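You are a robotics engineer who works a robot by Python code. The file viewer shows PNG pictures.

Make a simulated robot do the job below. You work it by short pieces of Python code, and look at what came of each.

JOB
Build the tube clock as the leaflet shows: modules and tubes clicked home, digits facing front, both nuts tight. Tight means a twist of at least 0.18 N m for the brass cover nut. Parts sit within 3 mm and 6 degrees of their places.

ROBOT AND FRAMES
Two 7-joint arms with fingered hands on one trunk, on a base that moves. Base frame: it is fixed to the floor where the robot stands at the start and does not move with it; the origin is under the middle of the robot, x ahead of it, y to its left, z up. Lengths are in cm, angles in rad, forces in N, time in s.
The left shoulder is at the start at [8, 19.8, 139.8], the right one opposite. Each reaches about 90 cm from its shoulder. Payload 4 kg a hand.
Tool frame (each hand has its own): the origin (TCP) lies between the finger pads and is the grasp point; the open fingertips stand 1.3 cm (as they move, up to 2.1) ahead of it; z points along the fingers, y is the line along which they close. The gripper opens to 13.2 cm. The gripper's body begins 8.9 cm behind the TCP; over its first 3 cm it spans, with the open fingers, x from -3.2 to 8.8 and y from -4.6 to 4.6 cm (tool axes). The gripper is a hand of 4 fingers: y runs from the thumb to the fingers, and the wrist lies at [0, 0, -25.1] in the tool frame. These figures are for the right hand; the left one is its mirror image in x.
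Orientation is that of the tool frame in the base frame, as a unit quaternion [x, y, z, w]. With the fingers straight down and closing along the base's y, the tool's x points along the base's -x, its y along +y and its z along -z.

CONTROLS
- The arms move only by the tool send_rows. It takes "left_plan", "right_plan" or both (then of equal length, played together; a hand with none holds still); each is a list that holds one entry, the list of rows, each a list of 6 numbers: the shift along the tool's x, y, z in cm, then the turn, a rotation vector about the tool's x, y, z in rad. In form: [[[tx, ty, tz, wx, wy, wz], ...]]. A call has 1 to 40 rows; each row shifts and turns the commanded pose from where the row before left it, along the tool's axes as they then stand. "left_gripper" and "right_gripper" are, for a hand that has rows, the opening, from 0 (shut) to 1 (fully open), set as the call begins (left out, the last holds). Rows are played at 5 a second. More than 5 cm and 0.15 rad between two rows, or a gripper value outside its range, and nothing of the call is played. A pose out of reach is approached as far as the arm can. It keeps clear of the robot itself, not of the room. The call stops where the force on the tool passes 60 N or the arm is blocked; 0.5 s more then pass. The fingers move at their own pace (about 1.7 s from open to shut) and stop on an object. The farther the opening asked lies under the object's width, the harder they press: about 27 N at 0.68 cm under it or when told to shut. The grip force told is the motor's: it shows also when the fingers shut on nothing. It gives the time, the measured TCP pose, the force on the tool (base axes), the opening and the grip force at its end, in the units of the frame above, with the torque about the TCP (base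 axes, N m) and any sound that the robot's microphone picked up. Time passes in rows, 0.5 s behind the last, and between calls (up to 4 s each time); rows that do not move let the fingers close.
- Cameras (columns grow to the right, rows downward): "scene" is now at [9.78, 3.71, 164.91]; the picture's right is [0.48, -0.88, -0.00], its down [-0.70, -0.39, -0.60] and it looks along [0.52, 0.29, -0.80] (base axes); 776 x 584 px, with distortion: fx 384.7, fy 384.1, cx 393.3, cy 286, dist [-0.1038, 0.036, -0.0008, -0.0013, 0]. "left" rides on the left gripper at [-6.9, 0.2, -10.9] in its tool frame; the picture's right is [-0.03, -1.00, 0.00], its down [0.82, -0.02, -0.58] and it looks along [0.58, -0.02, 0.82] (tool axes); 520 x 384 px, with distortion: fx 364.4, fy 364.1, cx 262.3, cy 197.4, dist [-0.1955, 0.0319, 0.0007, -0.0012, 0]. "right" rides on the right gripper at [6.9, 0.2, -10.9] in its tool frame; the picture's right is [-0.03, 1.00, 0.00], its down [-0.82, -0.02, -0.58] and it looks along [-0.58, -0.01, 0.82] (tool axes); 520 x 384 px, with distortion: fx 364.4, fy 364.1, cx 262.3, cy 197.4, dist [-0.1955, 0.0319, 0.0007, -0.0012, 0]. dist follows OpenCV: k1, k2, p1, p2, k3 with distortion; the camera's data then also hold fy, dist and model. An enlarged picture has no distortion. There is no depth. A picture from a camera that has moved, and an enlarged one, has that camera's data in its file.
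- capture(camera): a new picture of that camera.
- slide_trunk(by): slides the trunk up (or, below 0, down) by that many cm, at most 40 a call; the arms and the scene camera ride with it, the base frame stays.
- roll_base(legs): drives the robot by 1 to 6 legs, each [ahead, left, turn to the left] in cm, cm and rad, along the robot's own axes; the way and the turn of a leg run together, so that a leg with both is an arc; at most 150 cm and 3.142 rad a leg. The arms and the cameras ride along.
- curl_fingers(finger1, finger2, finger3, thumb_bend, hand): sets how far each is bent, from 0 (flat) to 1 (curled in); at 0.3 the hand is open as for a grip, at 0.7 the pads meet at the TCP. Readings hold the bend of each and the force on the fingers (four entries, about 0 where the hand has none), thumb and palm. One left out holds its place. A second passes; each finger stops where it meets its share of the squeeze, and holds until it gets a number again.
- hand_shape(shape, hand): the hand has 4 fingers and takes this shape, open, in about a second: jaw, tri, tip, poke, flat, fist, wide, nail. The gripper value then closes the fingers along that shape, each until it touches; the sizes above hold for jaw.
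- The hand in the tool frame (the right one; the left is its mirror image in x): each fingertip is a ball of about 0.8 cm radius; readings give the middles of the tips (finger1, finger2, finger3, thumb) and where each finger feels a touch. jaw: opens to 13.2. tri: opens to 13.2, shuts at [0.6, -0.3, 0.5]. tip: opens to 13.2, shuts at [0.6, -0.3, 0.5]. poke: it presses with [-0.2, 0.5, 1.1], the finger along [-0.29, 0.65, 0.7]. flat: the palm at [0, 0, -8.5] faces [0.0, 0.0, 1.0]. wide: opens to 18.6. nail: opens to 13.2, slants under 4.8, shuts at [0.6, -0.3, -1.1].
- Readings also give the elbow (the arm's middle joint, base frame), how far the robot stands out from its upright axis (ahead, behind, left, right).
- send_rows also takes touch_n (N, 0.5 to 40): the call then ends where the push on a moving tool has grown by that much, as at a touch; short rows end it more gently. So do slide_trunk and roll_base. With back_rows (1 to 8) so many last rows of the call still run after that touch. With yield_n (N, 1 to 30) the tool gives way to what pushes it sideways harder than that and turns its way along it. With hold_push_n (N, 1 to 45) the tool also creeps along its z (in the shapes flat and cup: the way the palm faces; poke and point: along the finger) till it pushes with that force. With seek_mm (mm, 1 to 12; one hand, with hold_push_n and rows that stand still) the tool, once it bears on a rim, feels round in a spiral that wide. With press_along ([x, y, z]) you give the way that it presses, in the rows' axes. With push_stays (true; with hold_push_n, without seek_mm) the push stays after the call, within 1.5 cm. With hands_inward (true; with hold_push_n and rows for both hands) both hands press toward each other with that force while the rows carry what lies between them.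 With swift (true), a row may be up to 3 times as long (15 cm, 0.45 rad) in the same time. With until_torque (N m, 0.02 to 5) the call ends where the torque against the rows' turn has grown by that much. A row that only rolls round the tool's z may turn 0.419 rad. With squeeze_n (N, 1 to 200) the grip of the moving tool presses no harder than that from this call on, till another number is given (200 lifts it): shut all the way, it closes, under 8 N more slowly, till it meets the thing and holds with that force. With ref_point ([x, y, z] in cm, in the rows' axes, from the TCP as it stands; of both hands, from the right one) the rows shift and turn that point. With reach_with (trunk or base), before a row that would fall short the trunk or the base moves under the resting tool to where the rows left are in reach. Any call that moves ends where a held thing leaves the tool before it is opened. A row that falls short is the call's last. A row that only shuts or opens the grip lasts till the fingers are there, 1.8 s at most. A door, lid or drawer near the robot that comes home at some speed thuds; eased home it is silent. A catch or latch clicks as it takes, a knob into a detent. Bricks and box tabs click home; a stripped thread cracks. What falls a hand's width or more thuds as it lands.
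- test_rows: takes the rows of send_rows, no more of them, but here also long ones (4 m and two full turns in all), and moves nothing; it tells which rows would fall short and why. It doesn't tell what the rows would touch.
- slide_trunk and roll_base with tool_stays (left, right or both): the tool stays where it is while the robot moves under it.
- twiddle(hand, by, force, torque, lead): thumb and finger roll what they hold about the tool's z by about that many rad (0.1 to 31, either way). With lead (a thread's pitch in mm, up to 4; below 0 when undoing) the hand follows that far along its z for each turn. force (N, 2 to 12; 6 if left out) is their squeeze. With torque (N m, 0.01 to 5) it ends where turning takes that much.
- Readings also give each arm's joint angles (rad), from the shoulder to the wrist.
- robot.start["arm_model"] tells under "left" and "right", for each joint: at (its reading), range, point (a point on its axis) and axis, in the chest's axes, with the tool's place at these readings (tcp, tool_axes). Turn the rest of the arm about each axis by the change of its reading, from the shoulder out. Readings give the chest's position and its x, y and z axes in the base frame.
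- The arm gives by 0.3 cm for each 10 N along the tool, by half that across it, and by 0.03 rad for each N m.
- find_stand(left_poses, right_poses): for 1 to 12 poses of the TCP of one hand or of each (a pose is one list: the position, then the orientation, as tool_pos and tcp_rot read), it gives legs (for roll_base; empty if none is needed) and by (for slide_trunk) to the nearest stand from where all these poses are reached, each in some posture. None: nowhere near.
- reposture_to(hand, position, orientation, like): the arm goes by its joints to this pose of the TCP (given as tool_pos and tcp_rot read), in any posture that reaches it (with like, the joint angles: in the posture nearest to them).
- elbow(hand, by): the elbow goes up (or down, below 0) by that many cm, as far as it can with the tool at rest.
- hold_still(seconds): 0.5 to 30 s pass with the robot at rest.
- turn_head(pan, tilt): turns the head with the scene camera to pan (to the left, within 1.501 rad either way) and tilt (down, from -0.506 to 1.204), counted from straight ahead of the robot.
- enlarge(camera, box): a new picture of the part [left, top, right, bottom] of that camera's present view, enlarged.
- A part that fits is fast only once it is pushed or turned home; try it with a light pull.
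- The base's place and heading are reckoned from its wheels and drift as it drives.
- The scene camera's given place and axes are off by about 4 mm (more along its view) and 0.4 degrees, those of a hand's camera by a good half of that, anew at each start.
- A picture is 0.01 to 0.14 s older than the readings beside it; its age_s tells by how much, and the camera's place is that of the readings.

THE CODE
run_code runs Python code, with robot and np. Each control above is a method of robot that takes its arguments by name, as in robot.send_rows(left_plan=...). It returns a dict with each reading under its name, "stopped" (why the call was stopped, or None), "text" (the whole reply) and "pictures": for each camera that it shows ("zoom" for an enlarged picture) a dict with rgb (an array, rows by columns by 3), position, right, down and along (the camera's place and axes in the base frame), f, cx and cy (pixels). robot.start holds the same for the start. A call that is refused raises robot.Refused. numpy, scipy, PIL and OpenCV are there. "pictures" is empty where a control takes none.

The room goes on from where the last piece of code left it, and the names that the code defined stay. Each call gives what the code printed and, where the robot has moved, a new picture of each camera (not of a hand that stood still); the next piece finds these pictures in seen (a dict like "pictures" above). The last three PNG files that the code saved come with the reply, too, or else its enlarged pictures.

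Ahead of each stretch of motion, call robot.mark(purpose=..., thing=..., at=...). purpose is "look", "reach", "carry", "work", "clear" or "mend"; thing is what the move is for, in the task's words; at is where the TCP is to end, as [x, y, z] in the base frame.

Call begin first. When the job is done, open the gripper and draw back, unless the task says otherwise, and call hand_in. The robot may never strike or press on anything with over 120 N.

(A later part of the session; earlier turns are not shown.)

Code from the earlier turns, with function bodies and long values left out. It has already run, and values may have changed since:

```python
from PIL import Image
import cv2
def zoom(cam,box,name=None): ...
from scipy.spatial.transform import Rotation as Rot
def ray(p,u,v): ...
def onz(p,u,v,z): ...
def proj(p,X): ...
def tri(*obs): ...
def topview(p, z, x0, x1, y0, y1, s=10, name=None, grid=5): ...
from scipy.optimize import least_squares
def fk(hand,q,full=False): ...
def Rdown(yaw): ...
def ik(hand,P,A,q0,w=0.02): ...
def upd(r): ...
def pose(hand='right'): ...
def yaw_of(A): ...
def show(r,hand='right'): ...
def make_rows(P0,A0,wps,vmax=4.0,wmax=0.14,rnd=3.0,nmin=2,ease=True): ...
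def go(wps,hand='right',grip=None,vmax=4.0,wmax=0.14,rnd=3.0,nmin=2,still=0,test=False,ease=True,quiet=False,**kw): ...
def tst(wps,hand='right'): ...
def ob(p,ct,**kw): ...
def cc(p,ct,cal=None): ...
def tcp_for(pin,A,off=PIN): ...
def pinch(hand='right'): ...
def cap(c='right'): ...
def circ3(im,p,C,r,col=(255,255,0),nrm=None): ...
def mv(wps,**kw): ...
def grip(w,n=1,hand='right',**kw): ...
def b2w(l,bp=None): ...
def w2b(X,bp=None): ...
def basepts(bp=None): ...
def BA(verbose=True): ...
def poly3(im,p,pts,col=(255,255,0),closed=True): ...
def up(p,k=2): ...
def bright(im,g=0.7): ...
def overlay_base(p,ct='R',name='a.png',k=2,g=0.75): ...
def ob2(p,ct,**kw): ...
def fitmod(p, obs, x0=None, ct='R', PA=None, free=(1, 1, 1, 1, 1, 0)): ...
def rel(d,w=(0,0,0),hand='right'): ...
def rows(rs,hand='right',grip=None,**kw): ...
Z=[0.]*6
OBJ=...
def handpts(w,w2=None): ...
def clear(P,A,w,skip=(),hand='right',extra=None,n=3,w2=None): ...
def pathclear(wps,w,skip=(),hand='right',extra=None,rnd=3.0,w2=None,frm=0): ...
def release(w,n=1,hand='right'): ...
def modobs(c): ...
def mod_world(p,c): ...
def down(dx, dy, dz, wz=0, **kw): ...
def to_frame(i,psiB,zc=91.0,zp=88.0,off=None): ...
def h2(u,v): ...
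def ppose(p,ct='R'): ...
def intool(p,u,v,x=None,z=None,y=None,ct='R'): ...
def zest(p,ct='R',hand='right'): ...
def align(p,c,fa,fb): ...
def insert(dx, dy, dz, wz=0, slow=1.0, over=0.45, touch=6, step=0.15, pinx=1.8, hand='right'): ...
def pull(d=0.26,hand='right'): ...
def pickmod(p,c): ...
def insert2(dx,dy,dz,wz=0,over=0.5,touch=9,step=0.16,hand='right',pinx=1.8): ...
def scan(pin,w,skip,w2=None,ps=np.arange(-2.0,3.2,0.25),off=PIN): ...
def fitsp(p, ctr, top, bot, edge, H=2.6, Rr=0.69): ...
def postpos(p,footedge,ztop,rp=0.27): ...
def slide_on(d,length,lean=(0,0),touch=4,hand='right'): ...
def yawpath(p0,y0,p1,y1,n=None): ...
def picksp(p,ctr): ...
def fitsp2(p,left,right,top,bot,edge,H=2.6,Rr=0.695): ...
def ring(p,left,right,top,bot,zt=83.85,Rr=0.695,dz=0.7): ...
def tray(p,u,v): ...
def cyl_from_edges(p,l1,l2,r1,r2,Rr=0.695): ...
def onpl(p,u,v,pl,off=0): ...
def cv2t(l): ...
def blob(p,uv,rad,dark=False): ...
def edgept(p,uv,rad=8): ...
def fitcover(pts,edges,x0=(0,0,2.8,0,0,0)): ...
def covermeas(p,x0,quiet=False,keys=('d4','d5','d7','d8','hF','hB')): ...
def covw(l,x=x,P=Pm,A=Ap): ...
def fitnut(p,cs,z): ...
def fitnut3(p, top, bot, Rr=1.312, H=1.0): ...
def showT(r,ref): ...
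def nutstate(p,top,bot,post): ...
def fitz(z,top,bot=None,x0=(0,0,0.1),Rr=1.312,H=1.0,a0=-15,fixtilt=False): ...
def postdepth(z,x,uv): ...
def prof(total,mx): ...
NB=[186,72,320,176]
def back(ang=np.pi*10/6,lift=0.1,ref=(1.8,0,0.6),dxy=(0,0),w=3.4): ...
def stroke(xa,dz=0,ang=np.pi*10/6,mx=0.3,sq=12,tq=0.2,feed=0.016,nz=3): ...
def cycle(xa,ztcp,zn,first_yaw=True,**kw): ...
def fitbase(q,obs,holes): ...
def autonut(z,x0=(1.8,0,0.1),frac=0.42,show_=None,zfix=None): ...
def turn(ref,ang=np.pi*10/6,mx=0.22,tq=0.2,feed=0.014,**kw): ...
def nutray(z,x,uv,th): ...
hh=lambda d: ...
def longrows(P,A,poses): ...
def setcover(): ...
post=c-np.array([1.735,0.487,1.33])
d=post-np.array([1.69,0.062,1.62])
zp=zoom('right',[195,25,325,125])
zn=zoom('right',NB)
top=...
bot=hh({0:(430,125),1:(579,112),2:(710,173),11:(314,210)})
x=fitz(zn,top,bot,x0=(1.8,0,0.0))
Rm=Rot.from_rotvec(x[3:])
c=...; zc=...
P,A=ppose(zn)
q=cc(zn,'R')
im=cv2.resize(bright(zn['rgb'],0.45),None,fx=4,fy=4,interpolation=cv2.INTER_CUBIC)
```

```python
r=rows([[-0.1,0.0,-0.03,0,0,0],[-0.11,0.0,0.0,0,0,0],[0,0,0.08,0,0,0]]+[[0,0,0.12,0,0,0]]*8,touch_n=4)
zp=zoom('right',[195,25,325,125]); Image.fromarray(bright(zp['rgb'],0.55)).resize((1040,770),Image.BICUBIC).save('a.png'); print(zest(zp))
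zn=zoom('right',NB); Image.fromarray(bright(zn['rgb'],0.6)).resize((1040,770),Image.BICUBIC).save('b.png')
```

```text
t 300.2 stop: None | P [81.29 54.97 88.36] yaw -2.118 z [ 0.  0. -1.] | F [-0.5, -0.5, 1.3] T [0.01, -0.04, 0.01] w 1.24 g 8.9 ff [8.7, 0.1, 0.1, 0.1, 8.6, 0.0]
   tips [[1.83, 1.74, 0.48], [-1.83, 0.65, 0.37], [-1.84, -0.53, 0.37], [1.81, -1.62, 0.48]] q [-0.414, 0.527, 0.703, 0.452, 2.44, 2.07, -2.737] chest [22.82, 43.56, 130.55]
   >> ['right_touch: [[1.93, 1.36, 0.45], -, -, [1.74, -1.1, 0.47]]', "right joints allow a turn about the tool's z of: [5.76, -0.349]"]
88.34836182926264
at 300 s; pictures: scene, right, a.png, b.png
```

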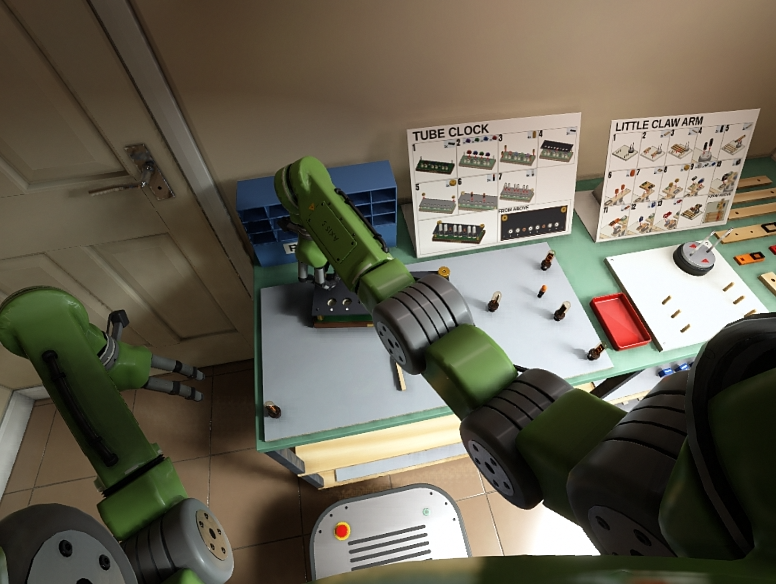

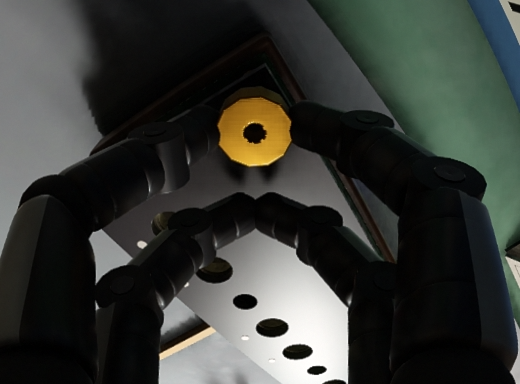

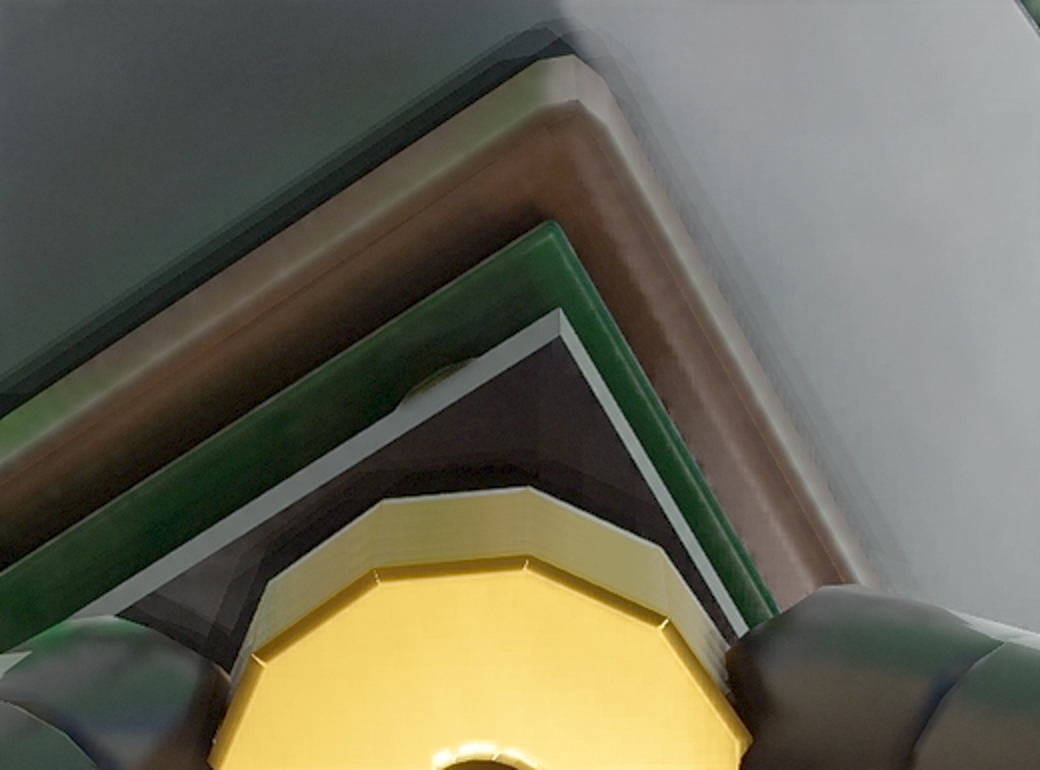

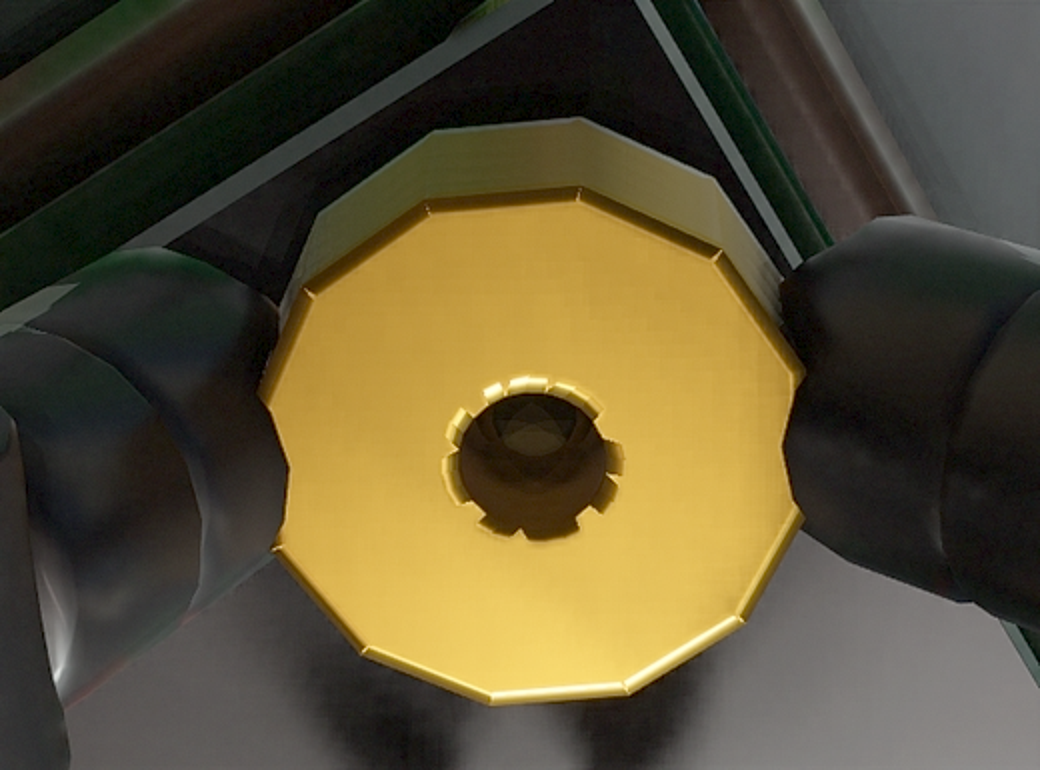

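```python
top=hh({0:(425,201),1:(580,187),2:(721,250),3:(806,375),5:(744,621),6:(628,694),7:(492,704),8:(361,654),9:(274,548),10:(260,398),11:(303,287)})
bot=hh({0:(434,131),1:(582,117),2:(713,177),11:(318,214)})
x=fitz(zn,top,bot,x0=(1.8,0,0.0)); print('depth',postdepth(zn,x,h2(535,417)))
REF=[float(x[0]+0.05),0.05,0.5]; print(REF)
if abs(x[3])<0.04 and abs(x[4])<0.04:
    robot.mark(purpose='work',thing='left brass nut',at=[83.2,54.9,88.15])
    n=36; w=np.r_[.6,np.ones(n-2),.6]; w=w/w.sum()*(np.pi*10/6+0.05)
    r=rows([[0,0,0,0,0,float(a)] for a in w],ref_point=REF,hold_push_n=3.5,until_torque=0.16,grip=0,squeeze_n=13); showT(r,REF)
    zn=zoom('right',NB,'z.png'); xb=autonut(zn,frac=0.68,show_='z0.png'); print(zest(zn),zest(zn)-xb[2])
```

```text
nut [ 1.699  0.096  0.096 -0.001 -0.002 -0.058] rms 1.9753162792812264
depth 0.5194554937621823
[1.7485208297655173, 0.05, 0.5]
t 307.9 stop: None | P [83.07 54.83 88.16] yaw -1.122 z [ 0.002  0.003 -1.   ] | F [0.7, -4.2, 2.9] T [0.07, 0.0, 0.04] w 1.16 g 13.4 ff [12.6, 0.0, 0.0, 0.0, 12.7, 0.0]
   tips [[1.83, 1.74, 0.48], [-1.81, 0.6, 0.47], [-1.84, -0.53, 0.37], [1.87, -1.64, 0.58]] q [-0.394, 0.773, 0.096, 0.92, 2.346, 2.231, 2.435] chest [22.87, 43.58, 130.55]
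   >> ['right_touch: [[1.78, 1.23, 0.49], -, -, [1.82, -1.05, 0.51]]', "right joints allow a turn about the tool's z of: [0.524, -5.585]"]
   F tool [-4.081 -1.183 -2.913] torque about nut (z up) 0.021 nut axis [82.357 56.428]
auto nut xyz,yaw [ 1.776  0.097 -0.207 -0.126] med res 0.003
88.12111670241703 88.3278517499644
at 308 s; pictures: scene, right, z.png, z0.png
```

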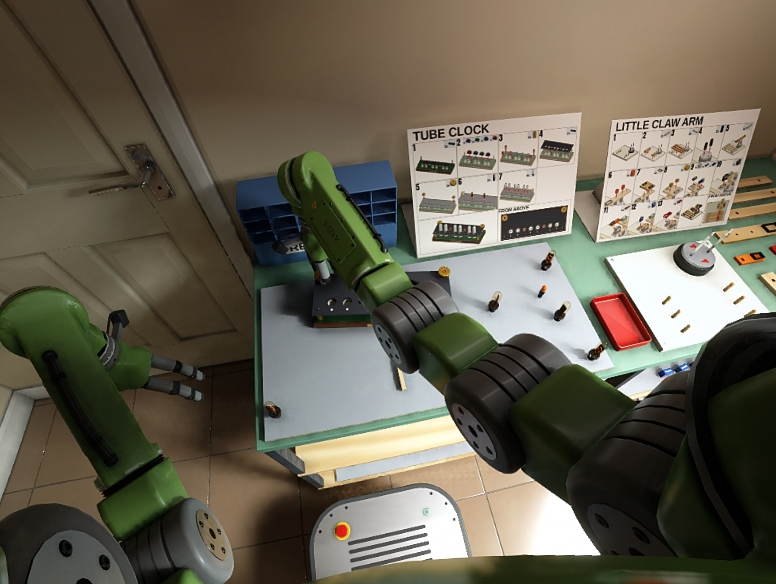

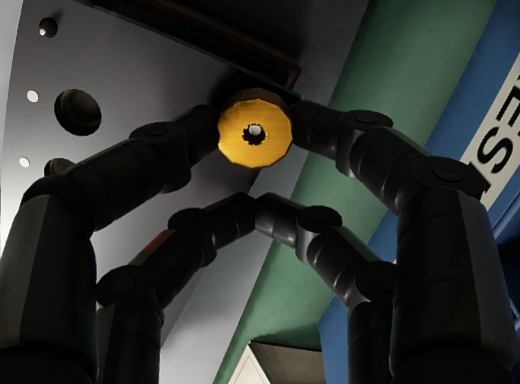

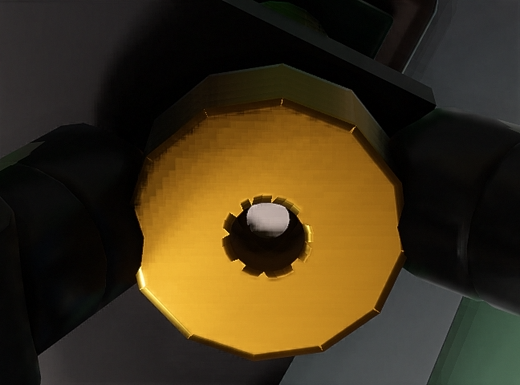

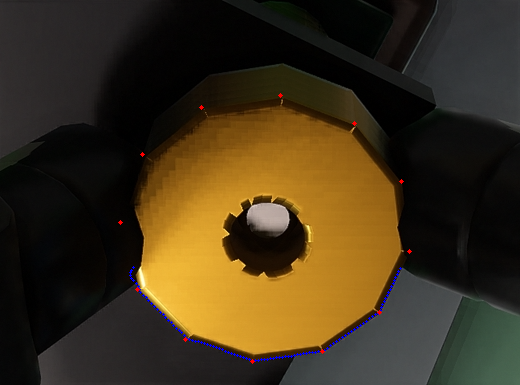

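```python
def autonut(z,x0=(1.8,0,0.1),frac=0.42,show_=None):
    P,A=ppose(z); q=cc(z,'R'); im=z['rgb'].astype(float)
    from scipy.ndimage import gaussian_filter
    g=gaussian_filter((im[...,0]-im[...,2])/(im[...,0]+im[...,2]+25),0.7); d=gaussian_filter(im[...,0]-im[...,2],0.7)
    m=((g>0.33)|(d>62))&(im[...,1]>0.56*im[...,0])&(im[...,1]<1.01*im[...,0])
    m=cv2.morphologyEx(m.astype(np.uint8),cv2.MORPH_CLOSE,np.ones((3,3))); m=cv2.morphologyEx(m,cv2.MORPH_OPEN,cv2.getStructuringElement(cv2.MORPH_ELLIPSE,(21,21)))
    cs,_=cv2.findContours(m,cv2.RETR_EXTERNAL,cv2.CHAIN_APPROX_NONE); c=max(cs,key=cv2.contourArea)[:,0].astype(float)
    ymin,ymax=c[:,1].min(),c[:,1].max(); c=c[c[:,1]>ymin+frac*(ymax-ymin)][::3]
    c=c[(c[:,1]<im.shape[0]-2)]
    rays=[ray(q,*uv) for uv in c]; O=A.T@(rays[0][0]-P); D=np.array([A.T@d for o,d in rays])
    def f(x):
        X=O+D*((x[2]+0.05-O[2])/D[:,2])[:,None]; v=X[:,:2]-x[:2]; a=np.arctan2(v[:,1],v[:,0])-x[3]
        a=(a+np.pi/12)%(np.pi/6)-np.pi/12
        return (np.hypot(*v.T)*np.cos(a)-1.265)*11/(x[2]-O[2])
    best=min((least_squares(f,list(x0)+[a],loss='cauchy',f_scale=0.015) for a in (-.17,0,.17)),key=lambda s:s.cost)
    x=best.x.copy(); x[3]=(x[3]+np.pi/12)%(np.pi/6)-np.pi/12
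    print('auto nut xyz,yaw',x,'med res %.3f'%np.median(np.abs(best.fun)))
    if show_:
        o=z['rgb'].copy()
        for u,v in c: cv2.circle(o,(int(u),int(v)),1,(0,0,255),-1)
        Rm=Rot.from_rotvec([0,0,x[3]]).as_matrix()
        for i in range(12):
            a=np.radians(15+30*i); u,v=proj(q,P+A@(x[:3]+Rm@[1.312*np.cos(a),1.312*np.sin(a),.04])); cv2.circle(o,(int(round(u)),int(round(v))),2,(255,0,0),-1)
        Image.fromarray(o).save(show_)
    return x
def back(ang=np.pi*10/6,lift=0.1,ref=(1.8,0,0.6),dxy=(0,0),w=3.5):
    a=prof(-ang,0.40)
    rs=[[0,0,0,0,0,0],[dxy[0],dxy[1],-lift,0,0,0]]+[[0,0,0,0,0,float(x)] for x in a]
    r=rows(rs,grip=w,ref_point=list(ref),swift=True)
    z=zoom('right',NB); xa=autonut(z,show_='z.png'); print('TCP z %.2f nut top %.2f'%(zest(z),zest(z)-xa[2])); return r,z,xa
robot.mark(purpose='work',thing='left brass nut',at=[81.4,54.9,88.25])
r,zn,xa=back(ang=5.36,lift=0.15,ref=(1.78,0.07,0.5))
z2=zoom('right',[233,112,273,152],'z2.png')
```

```text
t 312.9 stop: None | P [81.35 54.88 88.25] yaw -2.034 z [-0.003  0.001 -1.   ] | F [0.7, -0.5, 0.4] T [0.02, -0.04, 0.01] w 3.35 g 0.1 ff [0.0, 0.1, 0.0, 0.0, 0.1, 0.0]
   tips [[1.82, 2.57, 0.63], [-1.84, 2.53, 0.48], [-1.76, -2.52, 0.62], [1.79, -2.5, 0.57]] q [-0.412, 0.525, 0.716, 0.438, 2.443, 2.066, -2.819] chest [23.03, 43.71, 130.45]
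   >> ["right joints allow a turn about the tool's z of: [5.934, -0.175]"]
auto nut xyz,yaw [1.636 0.22  0.193 0.019] med res 0.002
TCP z 88.35 nut top 88.16
at 313 s; pictures: scene, right, z.png, z2.png
```

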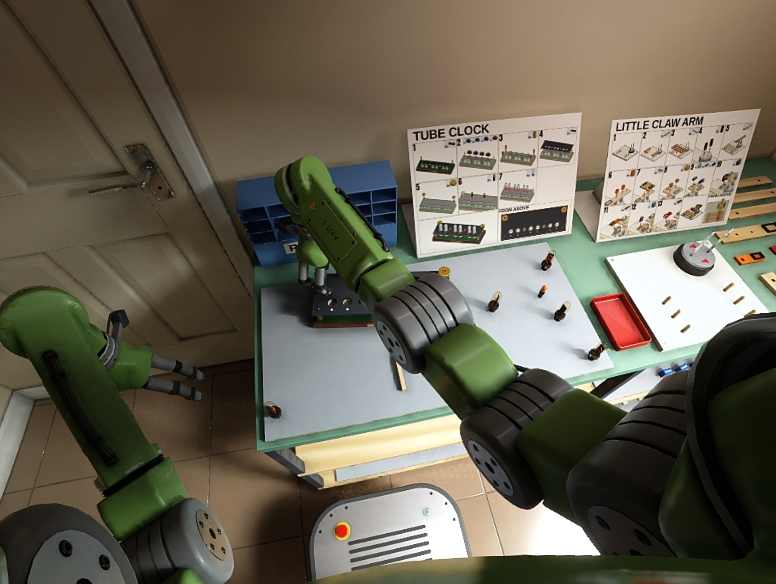

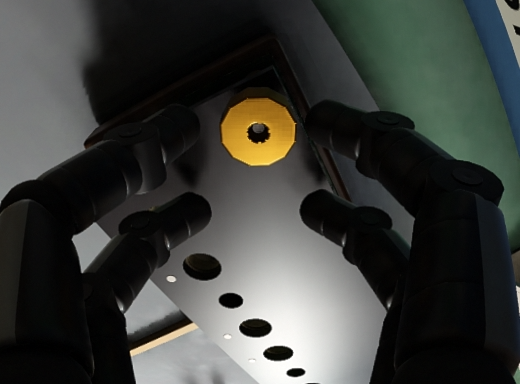

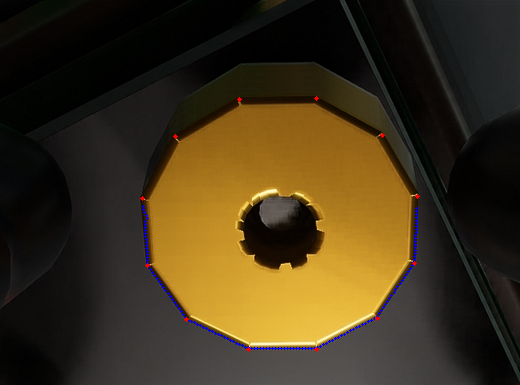

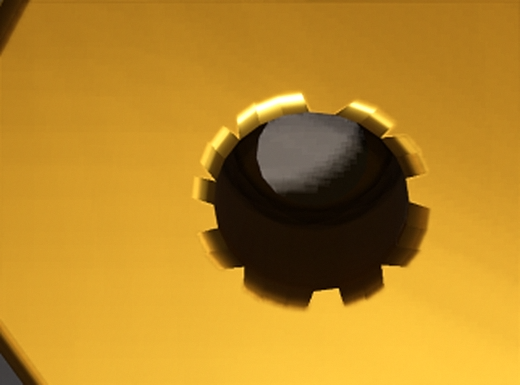

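```python
def regrip(xa,sq=16,ztop=0.05,n=7):
    dx=float(np.clip(xa[0]+0.06-1.80,-.25,.25)); dy=float(np.clip(xa[1]-0.04,-.25,.25)); dz=float(np.clip(xa[2]-0.08-ztop,-.2,.2))
    r=rows([[dx,dy,dz,0,0,0]]+[Z]*n,grip=0,squeeze_n=sq)
    z=zoom('right',NB); xb=autonut(z,frac=0.68,show_='z1.png')
    # take the axis from the bore's place at the known height, steadier than the size
    P,A=ppose(z); uv=proj(cc(z,'R'),P+A@xb[:3]); c=intool(z,*uv,z=xa[2]-dz)
    ref=(float(c[0]+0.06),float(c[1]-0.02),0.5); print('ref',np.round(ref,2)); return r,ref
robot.mark(purpose='work',thing='left brass nut',at=[83.1,54.8,88.15])
r,ref=regrip(xa)
if abs(ref[0]-1.8)<0.15 and abs(ref[1])<0.2:
    r,z,xb=turn(ref,ang=5.33,mx=0.25,tq=0.16,feed=0.026)
```

```text
t 315.4 stop: None | P [81.56 54.75 88.19] yaw -2.036 z [-0.003 -0.002 -1.   ] | F [1.4, 2.4, 0.7] T [-0.02, 0.03, 0.05] w 1.43 g 16.1 ff [14.0, 0.1, 0.0, 0.0, 13.6, 0.0]
   tips [[1.83, 1.66, 0.53], [-1.81, 0.57, 0.45], [-1.85, -0.35, 0.38], [1.72, -1.82, 0.39]] q [-0.407, 0.529, 0.707, 0.436, 2.445, 2.061, -2.819] chest [23.08, 43.72, 130.45]
   >> ['right_touch: [[1.79, 1.18, 0.52], -, -, [1.91, -1.31, 0.44]]', "right joints allow a turn about the tool's z of: [5.934, -0.175]"]
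auto nut xyz,yaw [ 1.785 -0.042 -0.109  0.026] med res 0.002
ref [ 1.73 -0.07  0.5 ]
t 320.5 stop: None | P [83.18 54.92 88.12] yaw -1.087 z [ 0.005  0.004 -1.   ] | F [1.3, 0.7, 0.9] T [0.0, -0.03, 0.01] w 1.37 g 15.5 ff [15.8, 0.0, 0.0, 0.0, 14.1, 0.0]
   tips [[1.83, 1.66, 0.53], [-1.81, 0.57, 0.45], [-1.85, -0.35, 0.38], [1.76, -1.68, 0.41]] q [-0.393, 0.778, 0.093, 0.911, 2.358, 2.217, 2.409] chest [23.05, 43.69, 130.46]
   >> ['right_touch: [[1.88, 1.17, 0.41], -, -, [1.78, -1.18, 0.5]]', "right joints allow a turn about the tool's z of: [0.524, -5.585]"]
   F tool [ 0.016  1.482 -0.891] torque about nut (z up) 0.036 nut axis [82.31  56.421]
auto nut xyz,yaw [ 1.592 -0.085  0.205  0.005] med res 0.007
at 320 s; pictures: scene, right, z1.png, z0.png
```

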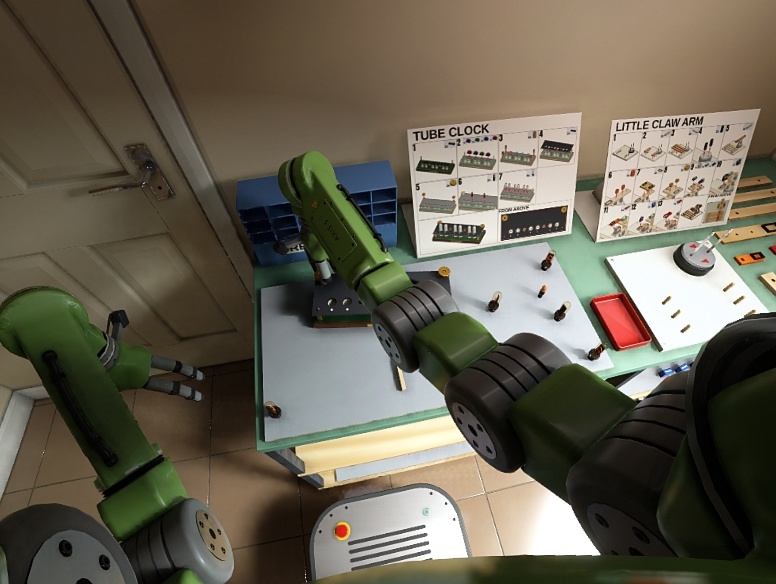

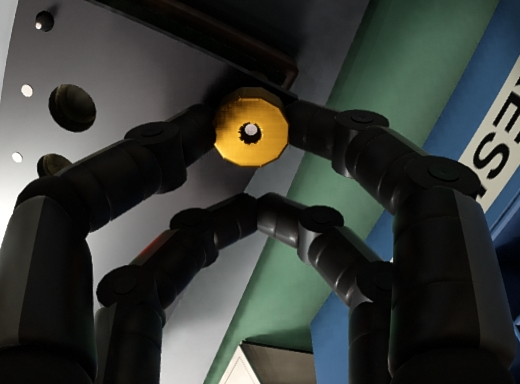

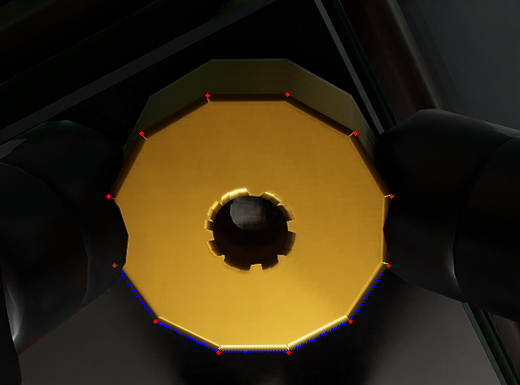

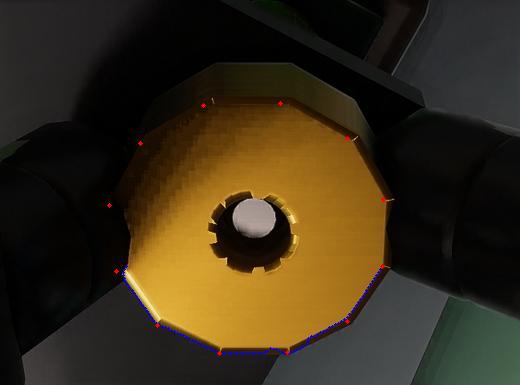

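```python
for k in range(2):
    robot.mark(purpose='work',thing='left brass nut',at=[81.4,54.9,88.15])
    r,zn,xa=back(ang=5.25,lift=0.1,ref=ref)
    if r['stopped'] or abs(xa[0]-1.74)>.25 or abs(xa[1])>.3 or abs(xa[2]-0.15)>0.3: print('check'); break
    robot.mark(purpose='work',thing='left brass nut',at=[83.1,54.8,88.05])
    r,ref=regrip(xa,sq=18,n=6)
    if not(abs(ref[0]-1.8)<0.15 and abs(ref[1])<0.2): print('check ref'); break
    r,z,xb=turn(ref,ang=5.26,mx=0.25,tq=0.15,feed=0.016)
    if r['stopped'] or np.linalg.norm(r['right_wrist_force'])>6: break
z2=zoom('right',[233,112,273,152],'z2.png')
```

```text
t 325.1 stop: None | P [81.4  54.85 88.14] yaw -2.109 z [-0.004 -0.    -1.   ] | F [0.5, -0.5, 0.8] T [-0.01, 0.0, -0.03] w 3.39 g 0.0 ff [0.0, 0.0, 0.1, 0.1, 0.1, 0.1]
   tips [[1.79, 2.48, 0.6], [-1.79, 2.49, 0.5], [-1.75, -2.49, 0.57], [1.8, -2.5, 0.59]] q [-0.408, 0.529, 0.698, 0.45, 2.445, 2.068, -2.747] chest [23.03, 43.69, 130.45]
   >> ["right joints allow a turn about the tool's z of: [5.76, -0.349]"]
auto nut xyz,yaw [ 1.817 -0.054 -0.03   0.048] med res 0.003
TCP z 88.15 nut top 88.18
t 327.0 stop: None | P [81.39 54.97 88.1 ] yaw -2.115 z [-0.006 -0.001 -1.   ] | F [0.1, -0.7, -0.4] T [-0.04, -0.02, 0.02] w 1.38 g 18.1 ff [12.7, 0.0, 0.1, 0.0, 12.7, 0.1]
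   tips [[1.77, 1.71, 0.49], [-1.73, 0.63, 0.34], [-1.84, -0.4, 0.39], [1.77, -1.8, 0.52]] q [-0.41, 0.534, 0.695, 0.449, 2.443, 2.068, -2.74] chest [23.07, 43.72, 130.45]
   >> ['right_touch: [[1.67, 1.29, 0.45], -, -, [1.9, -1.23, 0.45]]', "right joints allow a turn about the tool's z of: [5.76, -0.349]"]
auto nut xyz,yaw [1.719 0.006 0.003 0.054] med res 0.003
ref [ 1.72 -0.02  0.5 ]
t 332.0 stop: None | P [83.11 54.8  88.12] yaw -1.097 z [-0.002 -0.003 -1.   ] | F [2.3, 0.3, 0.0] T [-0.02, -0.03, -0.04] w 1.38 g 17.6 ff [16.9, 0.0, 0.1, 0.0, 14.7, 0.0]
   tips [[1.77, 1.67, 0.56], [-1.73, 0.63, 0.34], [-1.84, -0.4, 0.39], [1.8, -1.63, 0.39]] q [-0.396, 0.777, 0.094, 0.915, 2.342, 2.234, 2.412] chest [23.12, 43.68, 130.49]
   >> ['right_touch: [[1.66, 1.19, 0.52], -, -, [1.87, -1.1, 0.41]]', "right joints allow a turn about the tool's z of: [0.524, -5.585]"]
   F tool [-0.783  2.183 -0.006] torque about nut (z up) -0.003 nut axis [82.306 56.319]
auto nut xyz,yaw [ 1.573 -0.056  0.3    0.175] med res 0.007
t 336.7 stop: None | P [81.24 54.85 88.28] yaw -2.124 z [-0.003  0.001 -1.   ] | F [1.5, 0.7, 0.2] T [-0.03, -0.01, 0.03] w 3.6 g 0.0 ff [0.0, 0.0, 0.0, 0.0, 0.1, 0.1]
   tips [[1.81, 2.62, 0.47], [-1.73, 2.46, 0.5], [-1.83, -2.58, 0.51], [1.74, -2.47, 0.45]] q [-0.412, 0.529, 0.703, 0.452, 2.438, 2.075, -2.731] chest [22.98, 43.66, 130.54]
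   >> ["right joints allow a turn about the tool's z of: [5.76, -0.349]"]
auto nut xyz,yaw [ 1.631 -0.037  0.32   0.221] med res 0.003
TCP z 88.33 nut top 88.01
t 338.6 stop: None | P [81.19 54.86 88.01] yaw -2.128 z [ 0.  0. -1.] | F [-0.3, 0.1, 0.4] T [0.0, 0.02, 0.02] w 1.73 g 0.1 ff [0.1, 0.1, 0.1, 0.0, 0.1, 0.0]
   tips [[1.77, 2.11, 0.53], [-1.81, 0.86, 0.57], [-1.8, -0.57, 0.59], [1.83, -2.15, 0.46]] q [-0.412, 0.522, 0.703, 0.457, 2.44, 2.072, -2.726] chest [22.97, 43.65, 130.54]
   >> ["right joints allow a turn about the tool's z of: [5.76, -0.349]"]
auto nut xyz,yaw [1.748 0.006 0.115 0.208] med res 0.004
ref [ 1.8  -0.01  0.5 ]
t 343.7 stop: None | P [82.97 54.71 88.05] yaw -1.110 z [ 0.004 -0.    -1.   ] | F [3.9, 1.6, 0.9] T [0.0, -0.05, -0.06] w 1.3 g 17.9 ff [17.5, 0.0, 0.0, 0.1, 13.1, 0.0]
   tips [[1.8, 1.66, 0.48], [-1.78, 0.59, 0.47], [-1.81, -0.4, 0.44], [1.77, -1.72, 0.43]] q [-0.396, 0.764, 0.099, 0.929, 2.339, 2.238, 2.421] chest [23.1, 43.55, 130.46]
   >> ['right_touch: [[1.88, 1.38, 0.51], -, -, [1.72, -1.2, 0.39]]', "right joints allow a turn about the tool's z of: [0.524, -5.585]"]
   F tool [-0.303  4.208 -0.883] torque about nut (z up) 0.016 nut axis [82.159 56.316]
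auto nut xyz,yaw [ 1.754 -0.033  0.254 -0.059] med res 0.009
at 344 s; pictures: scene, z1.png, z0.png, z2.png
```

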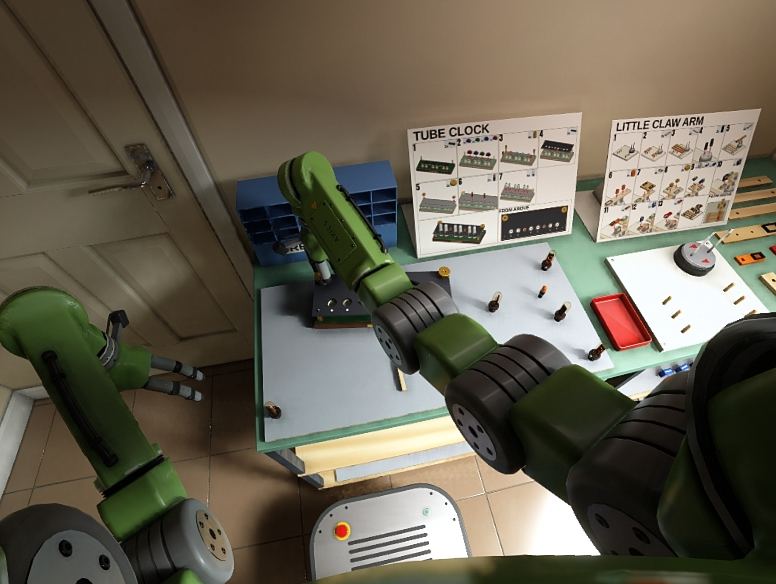

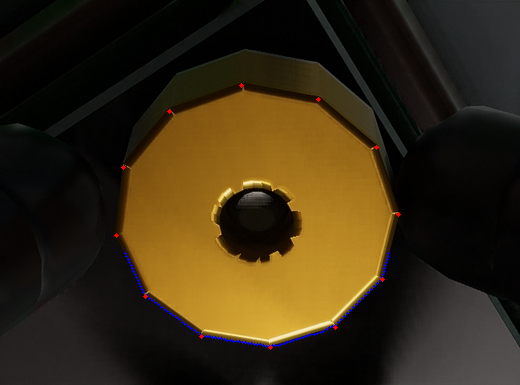

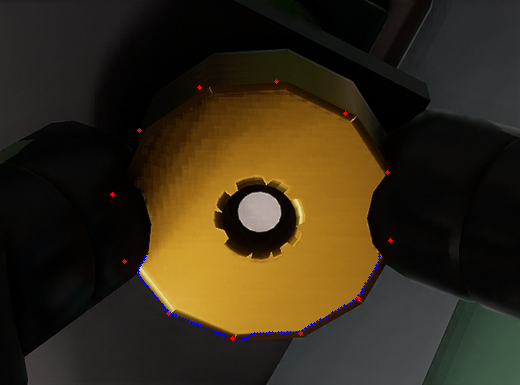

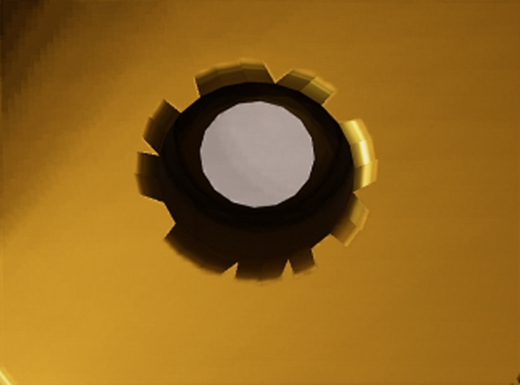

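```python
robot.mark(purpose='work',thing='left brass nut',at=[81.3,54.9,88.05])
r,zn,xa=back(ang=5.30,lift=0.08,ref=ref)
if not r['stopped'] and abs(xa[0]-1.74)<.25 and abs(xa[1])<.3 and abs(xa[2]-0.15)<0.35:
    robot.mark(purpose='work',thing='left brass nut',at=[83.1,54.8,87.95])
    r,ref=regrip(xa,sq=200,n=9,ztop=0.1)
    if abs(ref[0]-1.8)<0.12 and abs(ref[1])<0.2:
        r,z,xb=turn(ref,ang=5.24,mx=0.148,tq=0.2,feed=0.014)
        zn=zoom('right',NB,'z.png')
```

```text
t 349.2 stop: None | P [81.32 54.8  88.21] yaw -2.078 z [-0.004  0.002 -1.   ] | F [0.4, -0.1, 0.4] T [0.01, -0.02, 0.01] w 3.6 g 0.1 ff [0.0, 0.0, 0.0, 0.0, 0.0, 0.0]
   tips [[1.84, 2.53, 0.43], [-1.77, 2.53, 0.52], [-1.74, -2.51, 0.53], [1.82, -2.67, 0.43]] q [-0.41, 0.52, 0.71, 0.452, 2.44, 2.073, -2.78] chest [23.01, 43.53, 130.46]
   >> ["right joints allow a turn about the tool's z of: [5.934, -0.349]"]
auto nut xyz,yaw [1.837 0.018 0.31  0.044] med res 0.002
TCP z 88.21 nut top 87.90
t 351.7 stop: None | P [81.2  54.76 87.95] yaw -2.083 z [-0.004 -0.    -1.   ] | F [-1.0, 0.7, -0.3] T [-0.04, 0.02, 0.04] w 1.15 g 27.2 ff [18.2, 0.1, 0.1, 0.1, 18.6, 0.1]
   tips [[1.78, 1.79, 0.4], [-1.85, 0.49, 0.55], [-1.78, -0.41, 0.55], [1.82, -1.59, 0.39]] q [-0.412, 0.525, 0.702, 0.452, 2.443, 2.07, -2.773] chest [23.03, 43.54, 130.46]
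   >> ['right_touch: [[1.87, 1.35, 0.36], -, -, [1.76, -1.06, 0.45]]', "right joints allow a turn about the tool's z of: [5.934, -0.349]"]
auto nut xyz,yaw [1.749 0.049 0.155 0.043] med res 0.004
ref [1.8  0.03 0.5 ]
t 359.6 stop: None | P [83.07 54.85 87.99] yaw -1.040 z [-0.004 -0.002 -1.   ] | F [-0.5, -3.6, 1.4] T [-0.05, -0.04, 0.15] w 1.22 g 27.2 ff [24.8, 0.1, 0.1, 0.0, 26.3, 0.1]
   tips [[1.78, 1.79, 0.4], [-1.85, 0.49, 0.55], [-1.78, -0.41, 0.55], [1.82, -1.59, 0.39]] q [-0.396, 0.789, 0.087, 0.895, 2.351, 2.22, 2.361] chest [23.04, 43.49, 130.47]
   >> ['right_touch: [[1.8, 1.25, 0.42], -, -, [1.91, -1.14, 0.35]]', "right joints allow a turn about the tool's z of: [0.524, -5.585]"]
   F tool [-2.852 -2.26  -1.389] torque about nut (z up) 0.11 nut axis [82.182 56.413]
auto nut xyz,yaw [1.791 0.034 0.052 0.028] med res 0.004
at 360 s; pictures: scene, right, z1.png, z0.png, z.png
```

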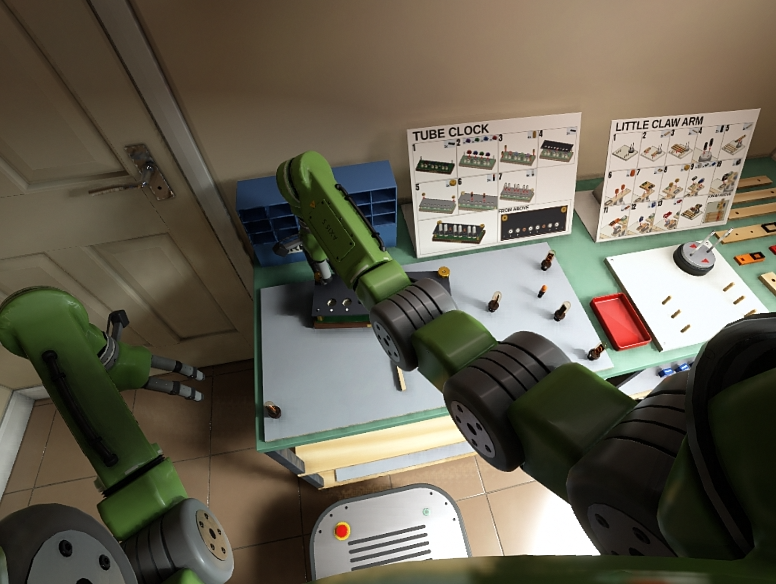

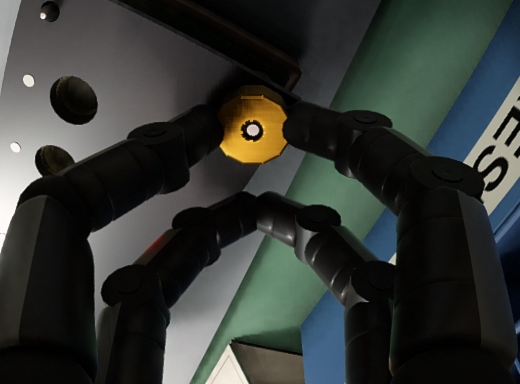

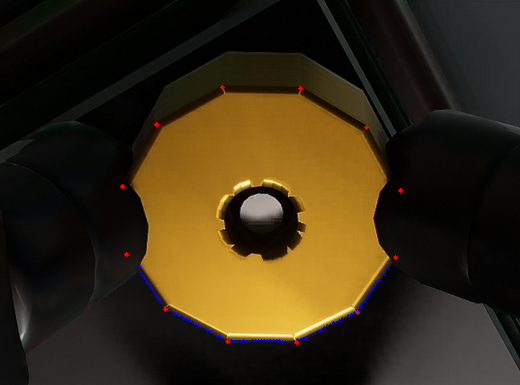

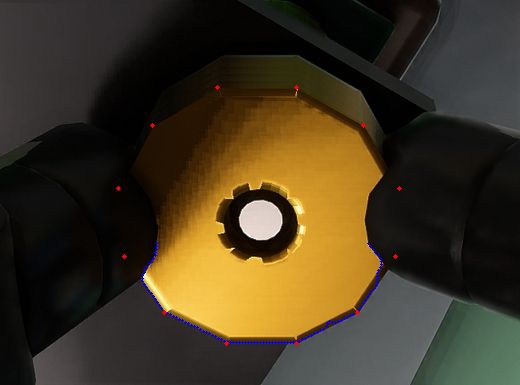

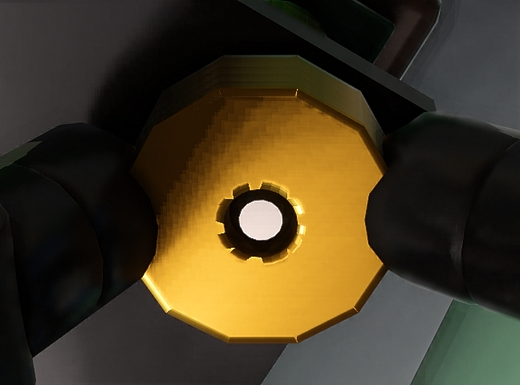

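```python
r=rows([[0,0,0,0,0,0.06]]*8,ref_point=[1.81,0.03,0.5],until_torque=0.18); showT(r,[1.81,.03,.5])
zn=zoom('right',NB,'z.png')
```

```text
t 361.7 stop: None | P [82.27 54.58 87.93] yaw -1.514 z [ 0.002 -0.004 -1.   ] | F [1.7, -0.2, 0.2] T [-0.04, -0.05, 0.22] w 1.22 g 26.8 ff [26.9, 0.0, 0.0, 0.0, 25.9, 0.0]
   tips [[1.78, 1.79, 0.4], [-1.85, 0.49, 0.55], [-1.78, -0.41, 0.55], [1.82, -1.59, 0.39]] q [-0.401, 0.747, 0.089, 0.974, 2.313, 2.276, 2.806] chest [23.06, 43.53, 130.47]
   >> ['right_touch: [[1.81, 1.26, 0.38], -, -, [1.83, -1.19, 0.43]]', "right joints allow a turn about the tool's z of: [0.175, -5.934]"]
   F tool [-0.297  1.686 -0.197] torque about nut (z up) 0.251 nut axis [82.198 56.387]
at 362 s; pictures: scene, right, z.png
```

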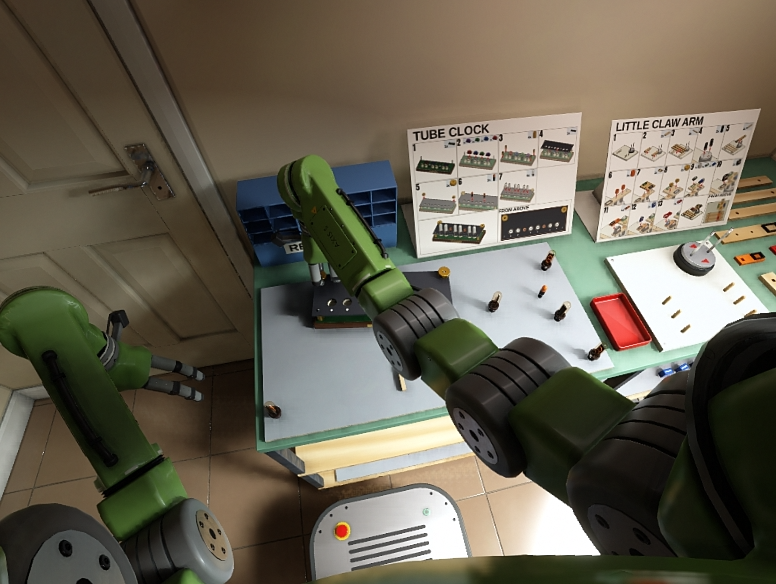

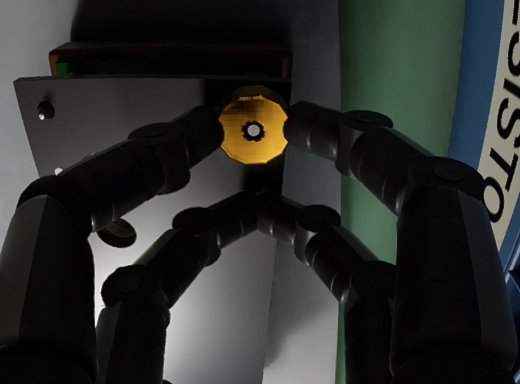

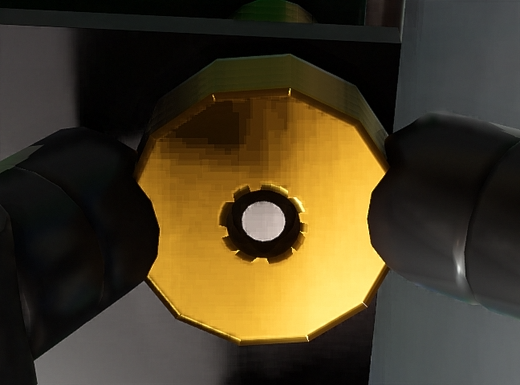

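```python
r=rows([[0,0,0,0,0,0.05]]*3,ref_point=[1.81,0.03,0.5],until_torque=0.12); showT(r,[1.81,.03,.5])
zn=zoom('right',NB,'z.png')
```

```text
t 362.8 stop: None | P [82.03 54.6  87.94] yaw -1.660 z [-0.001 -0.001 -1.   ] | F [2.4, 2.6, 0.6] T [-0.02, -0.04, 0.22] w 1.22 g 26.8 ff [28.1, 0.0, 0.1, 0.1, 25.4, 0.0]
   tips [[1.78, 1.79, 0.4], [-1.85, 0.49, 0.55], [-1.78, -0.41, 0.55], [1.82, -1.59, 0.39]] q [-0.401, 0.737, 0.087, 0.997, 2.304, 2.293, 2.941] chest [23.06, 43.61, 130.53]
   >> ['right_touch: [[1.79, 1.31, 0.4], -, -, [1.84, -1.16, 0.33]]', "right joints allow a turn about the tool's z of: [0.0, -6.109]"]
   F tool [ 2.802  2.158 -0.607] torque about nut (z up) 0.258 nut axis [82.22  56.399]
at 363 s; pictures: scene, right, z.png
```

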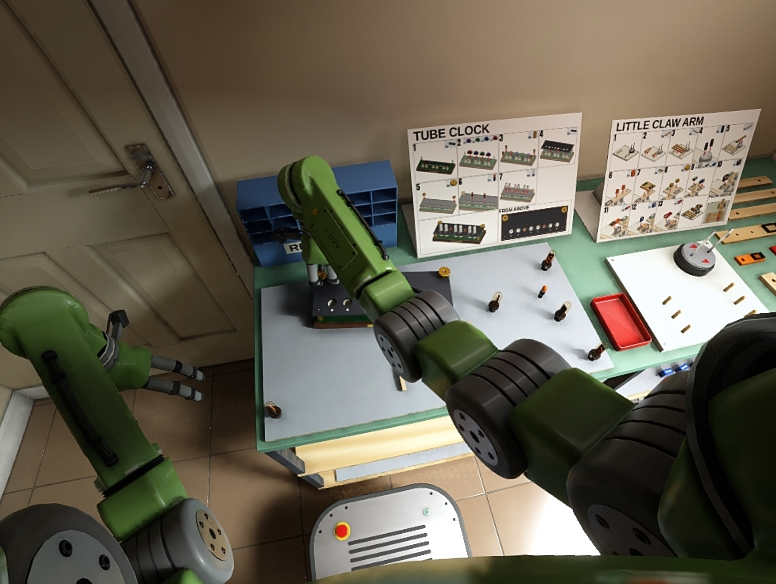

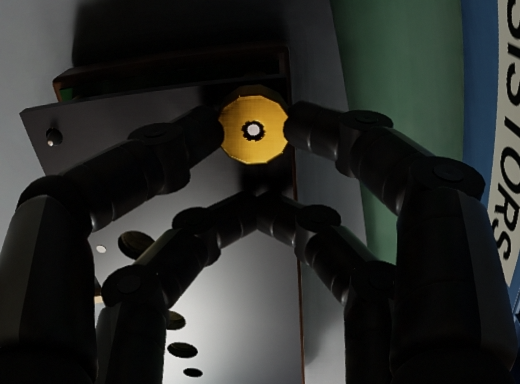

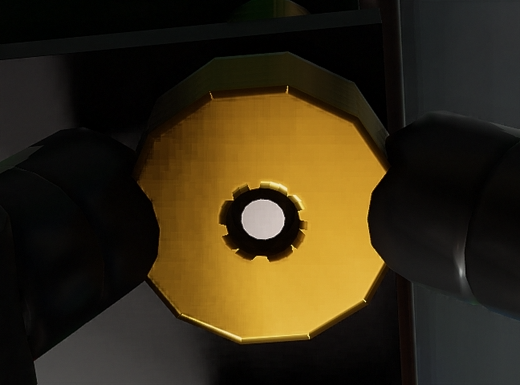

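```python
robot.mark(purpose='clear',thing='left brass nut',at=[82.0,54.6,92.5])
r=rows([Z,Z],grip=3.4)
r=upd(robot.slide_trunk(by=4.5)); show(r)
OBJ['BL']=(82.25,56.4,1.35,88.1)
lA=np.array([62.2,27.7,84.3])
print(scan(lA,2.8,skip=('lampA',),ps=np.arange(-1.0,2.0,0.25)))
s=cap('scene'); zs=zoom('scene',[440,230,620,400],'zs.png')
```

```text
t 364.2 stop: None | P [81.96 54.64 88.11] yaw -1.668 z [-0.002 -0.004 -1.   ] | F [0.2, 0.2, -0.2] T [-0.02, -0.01, 0.0] w 3.43 g 0.1 ff [0.0, 0.0, 0.0, 0.0, 0.1, 0.0]
   tips [[1.79, 2.67, 0.53], [-1.87, 2.48, 0.42], [-1.74, -2.35, 0.48], [1.78, -2.44, 0.6]] q [-0.401, 0.742, 0.086, 0.991, 2.304, 2.293, 2.95] chest [22.97, 43.57, 130.55]
   >> ["right joints allow a turn about the tool's z of: [0.0, -6.109]"]
t 365.4 stop: None | P [82.01 54.63 92.54] yaw -1.668 z [-0.003 -0.003 -1.   ] | F [-0.2, -0.1, -0.2] T [0.01, -0.02, 0.03] w 3.45 g 0.0 ff [0.0, 0.0, 0.0, 0.0, 0.1, 0.1]
   tips [[1.79, 2.67, 0.53], [-1.87, 2.48, 0.42], [-1.81, -2.49, 0.36], [1.83, -2.53, 0.51]] q [-0.401, 0.737, 0.096, 0.995, 2.293, 2.309, 2.941] chest [23.04, 43.56, 134.7]
-1.00:-1.2 -0.75:-0.8 -0.50:0.1 -0.25:0.8 0.00:1.4 0.25:1.9 0.50:2.0 0.75:1.4 1.00:0.9 1.25:0.1 1.50:-0.7 1.75:-1.2
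at 365 s; pictures: scene, right, left, zs.png
```

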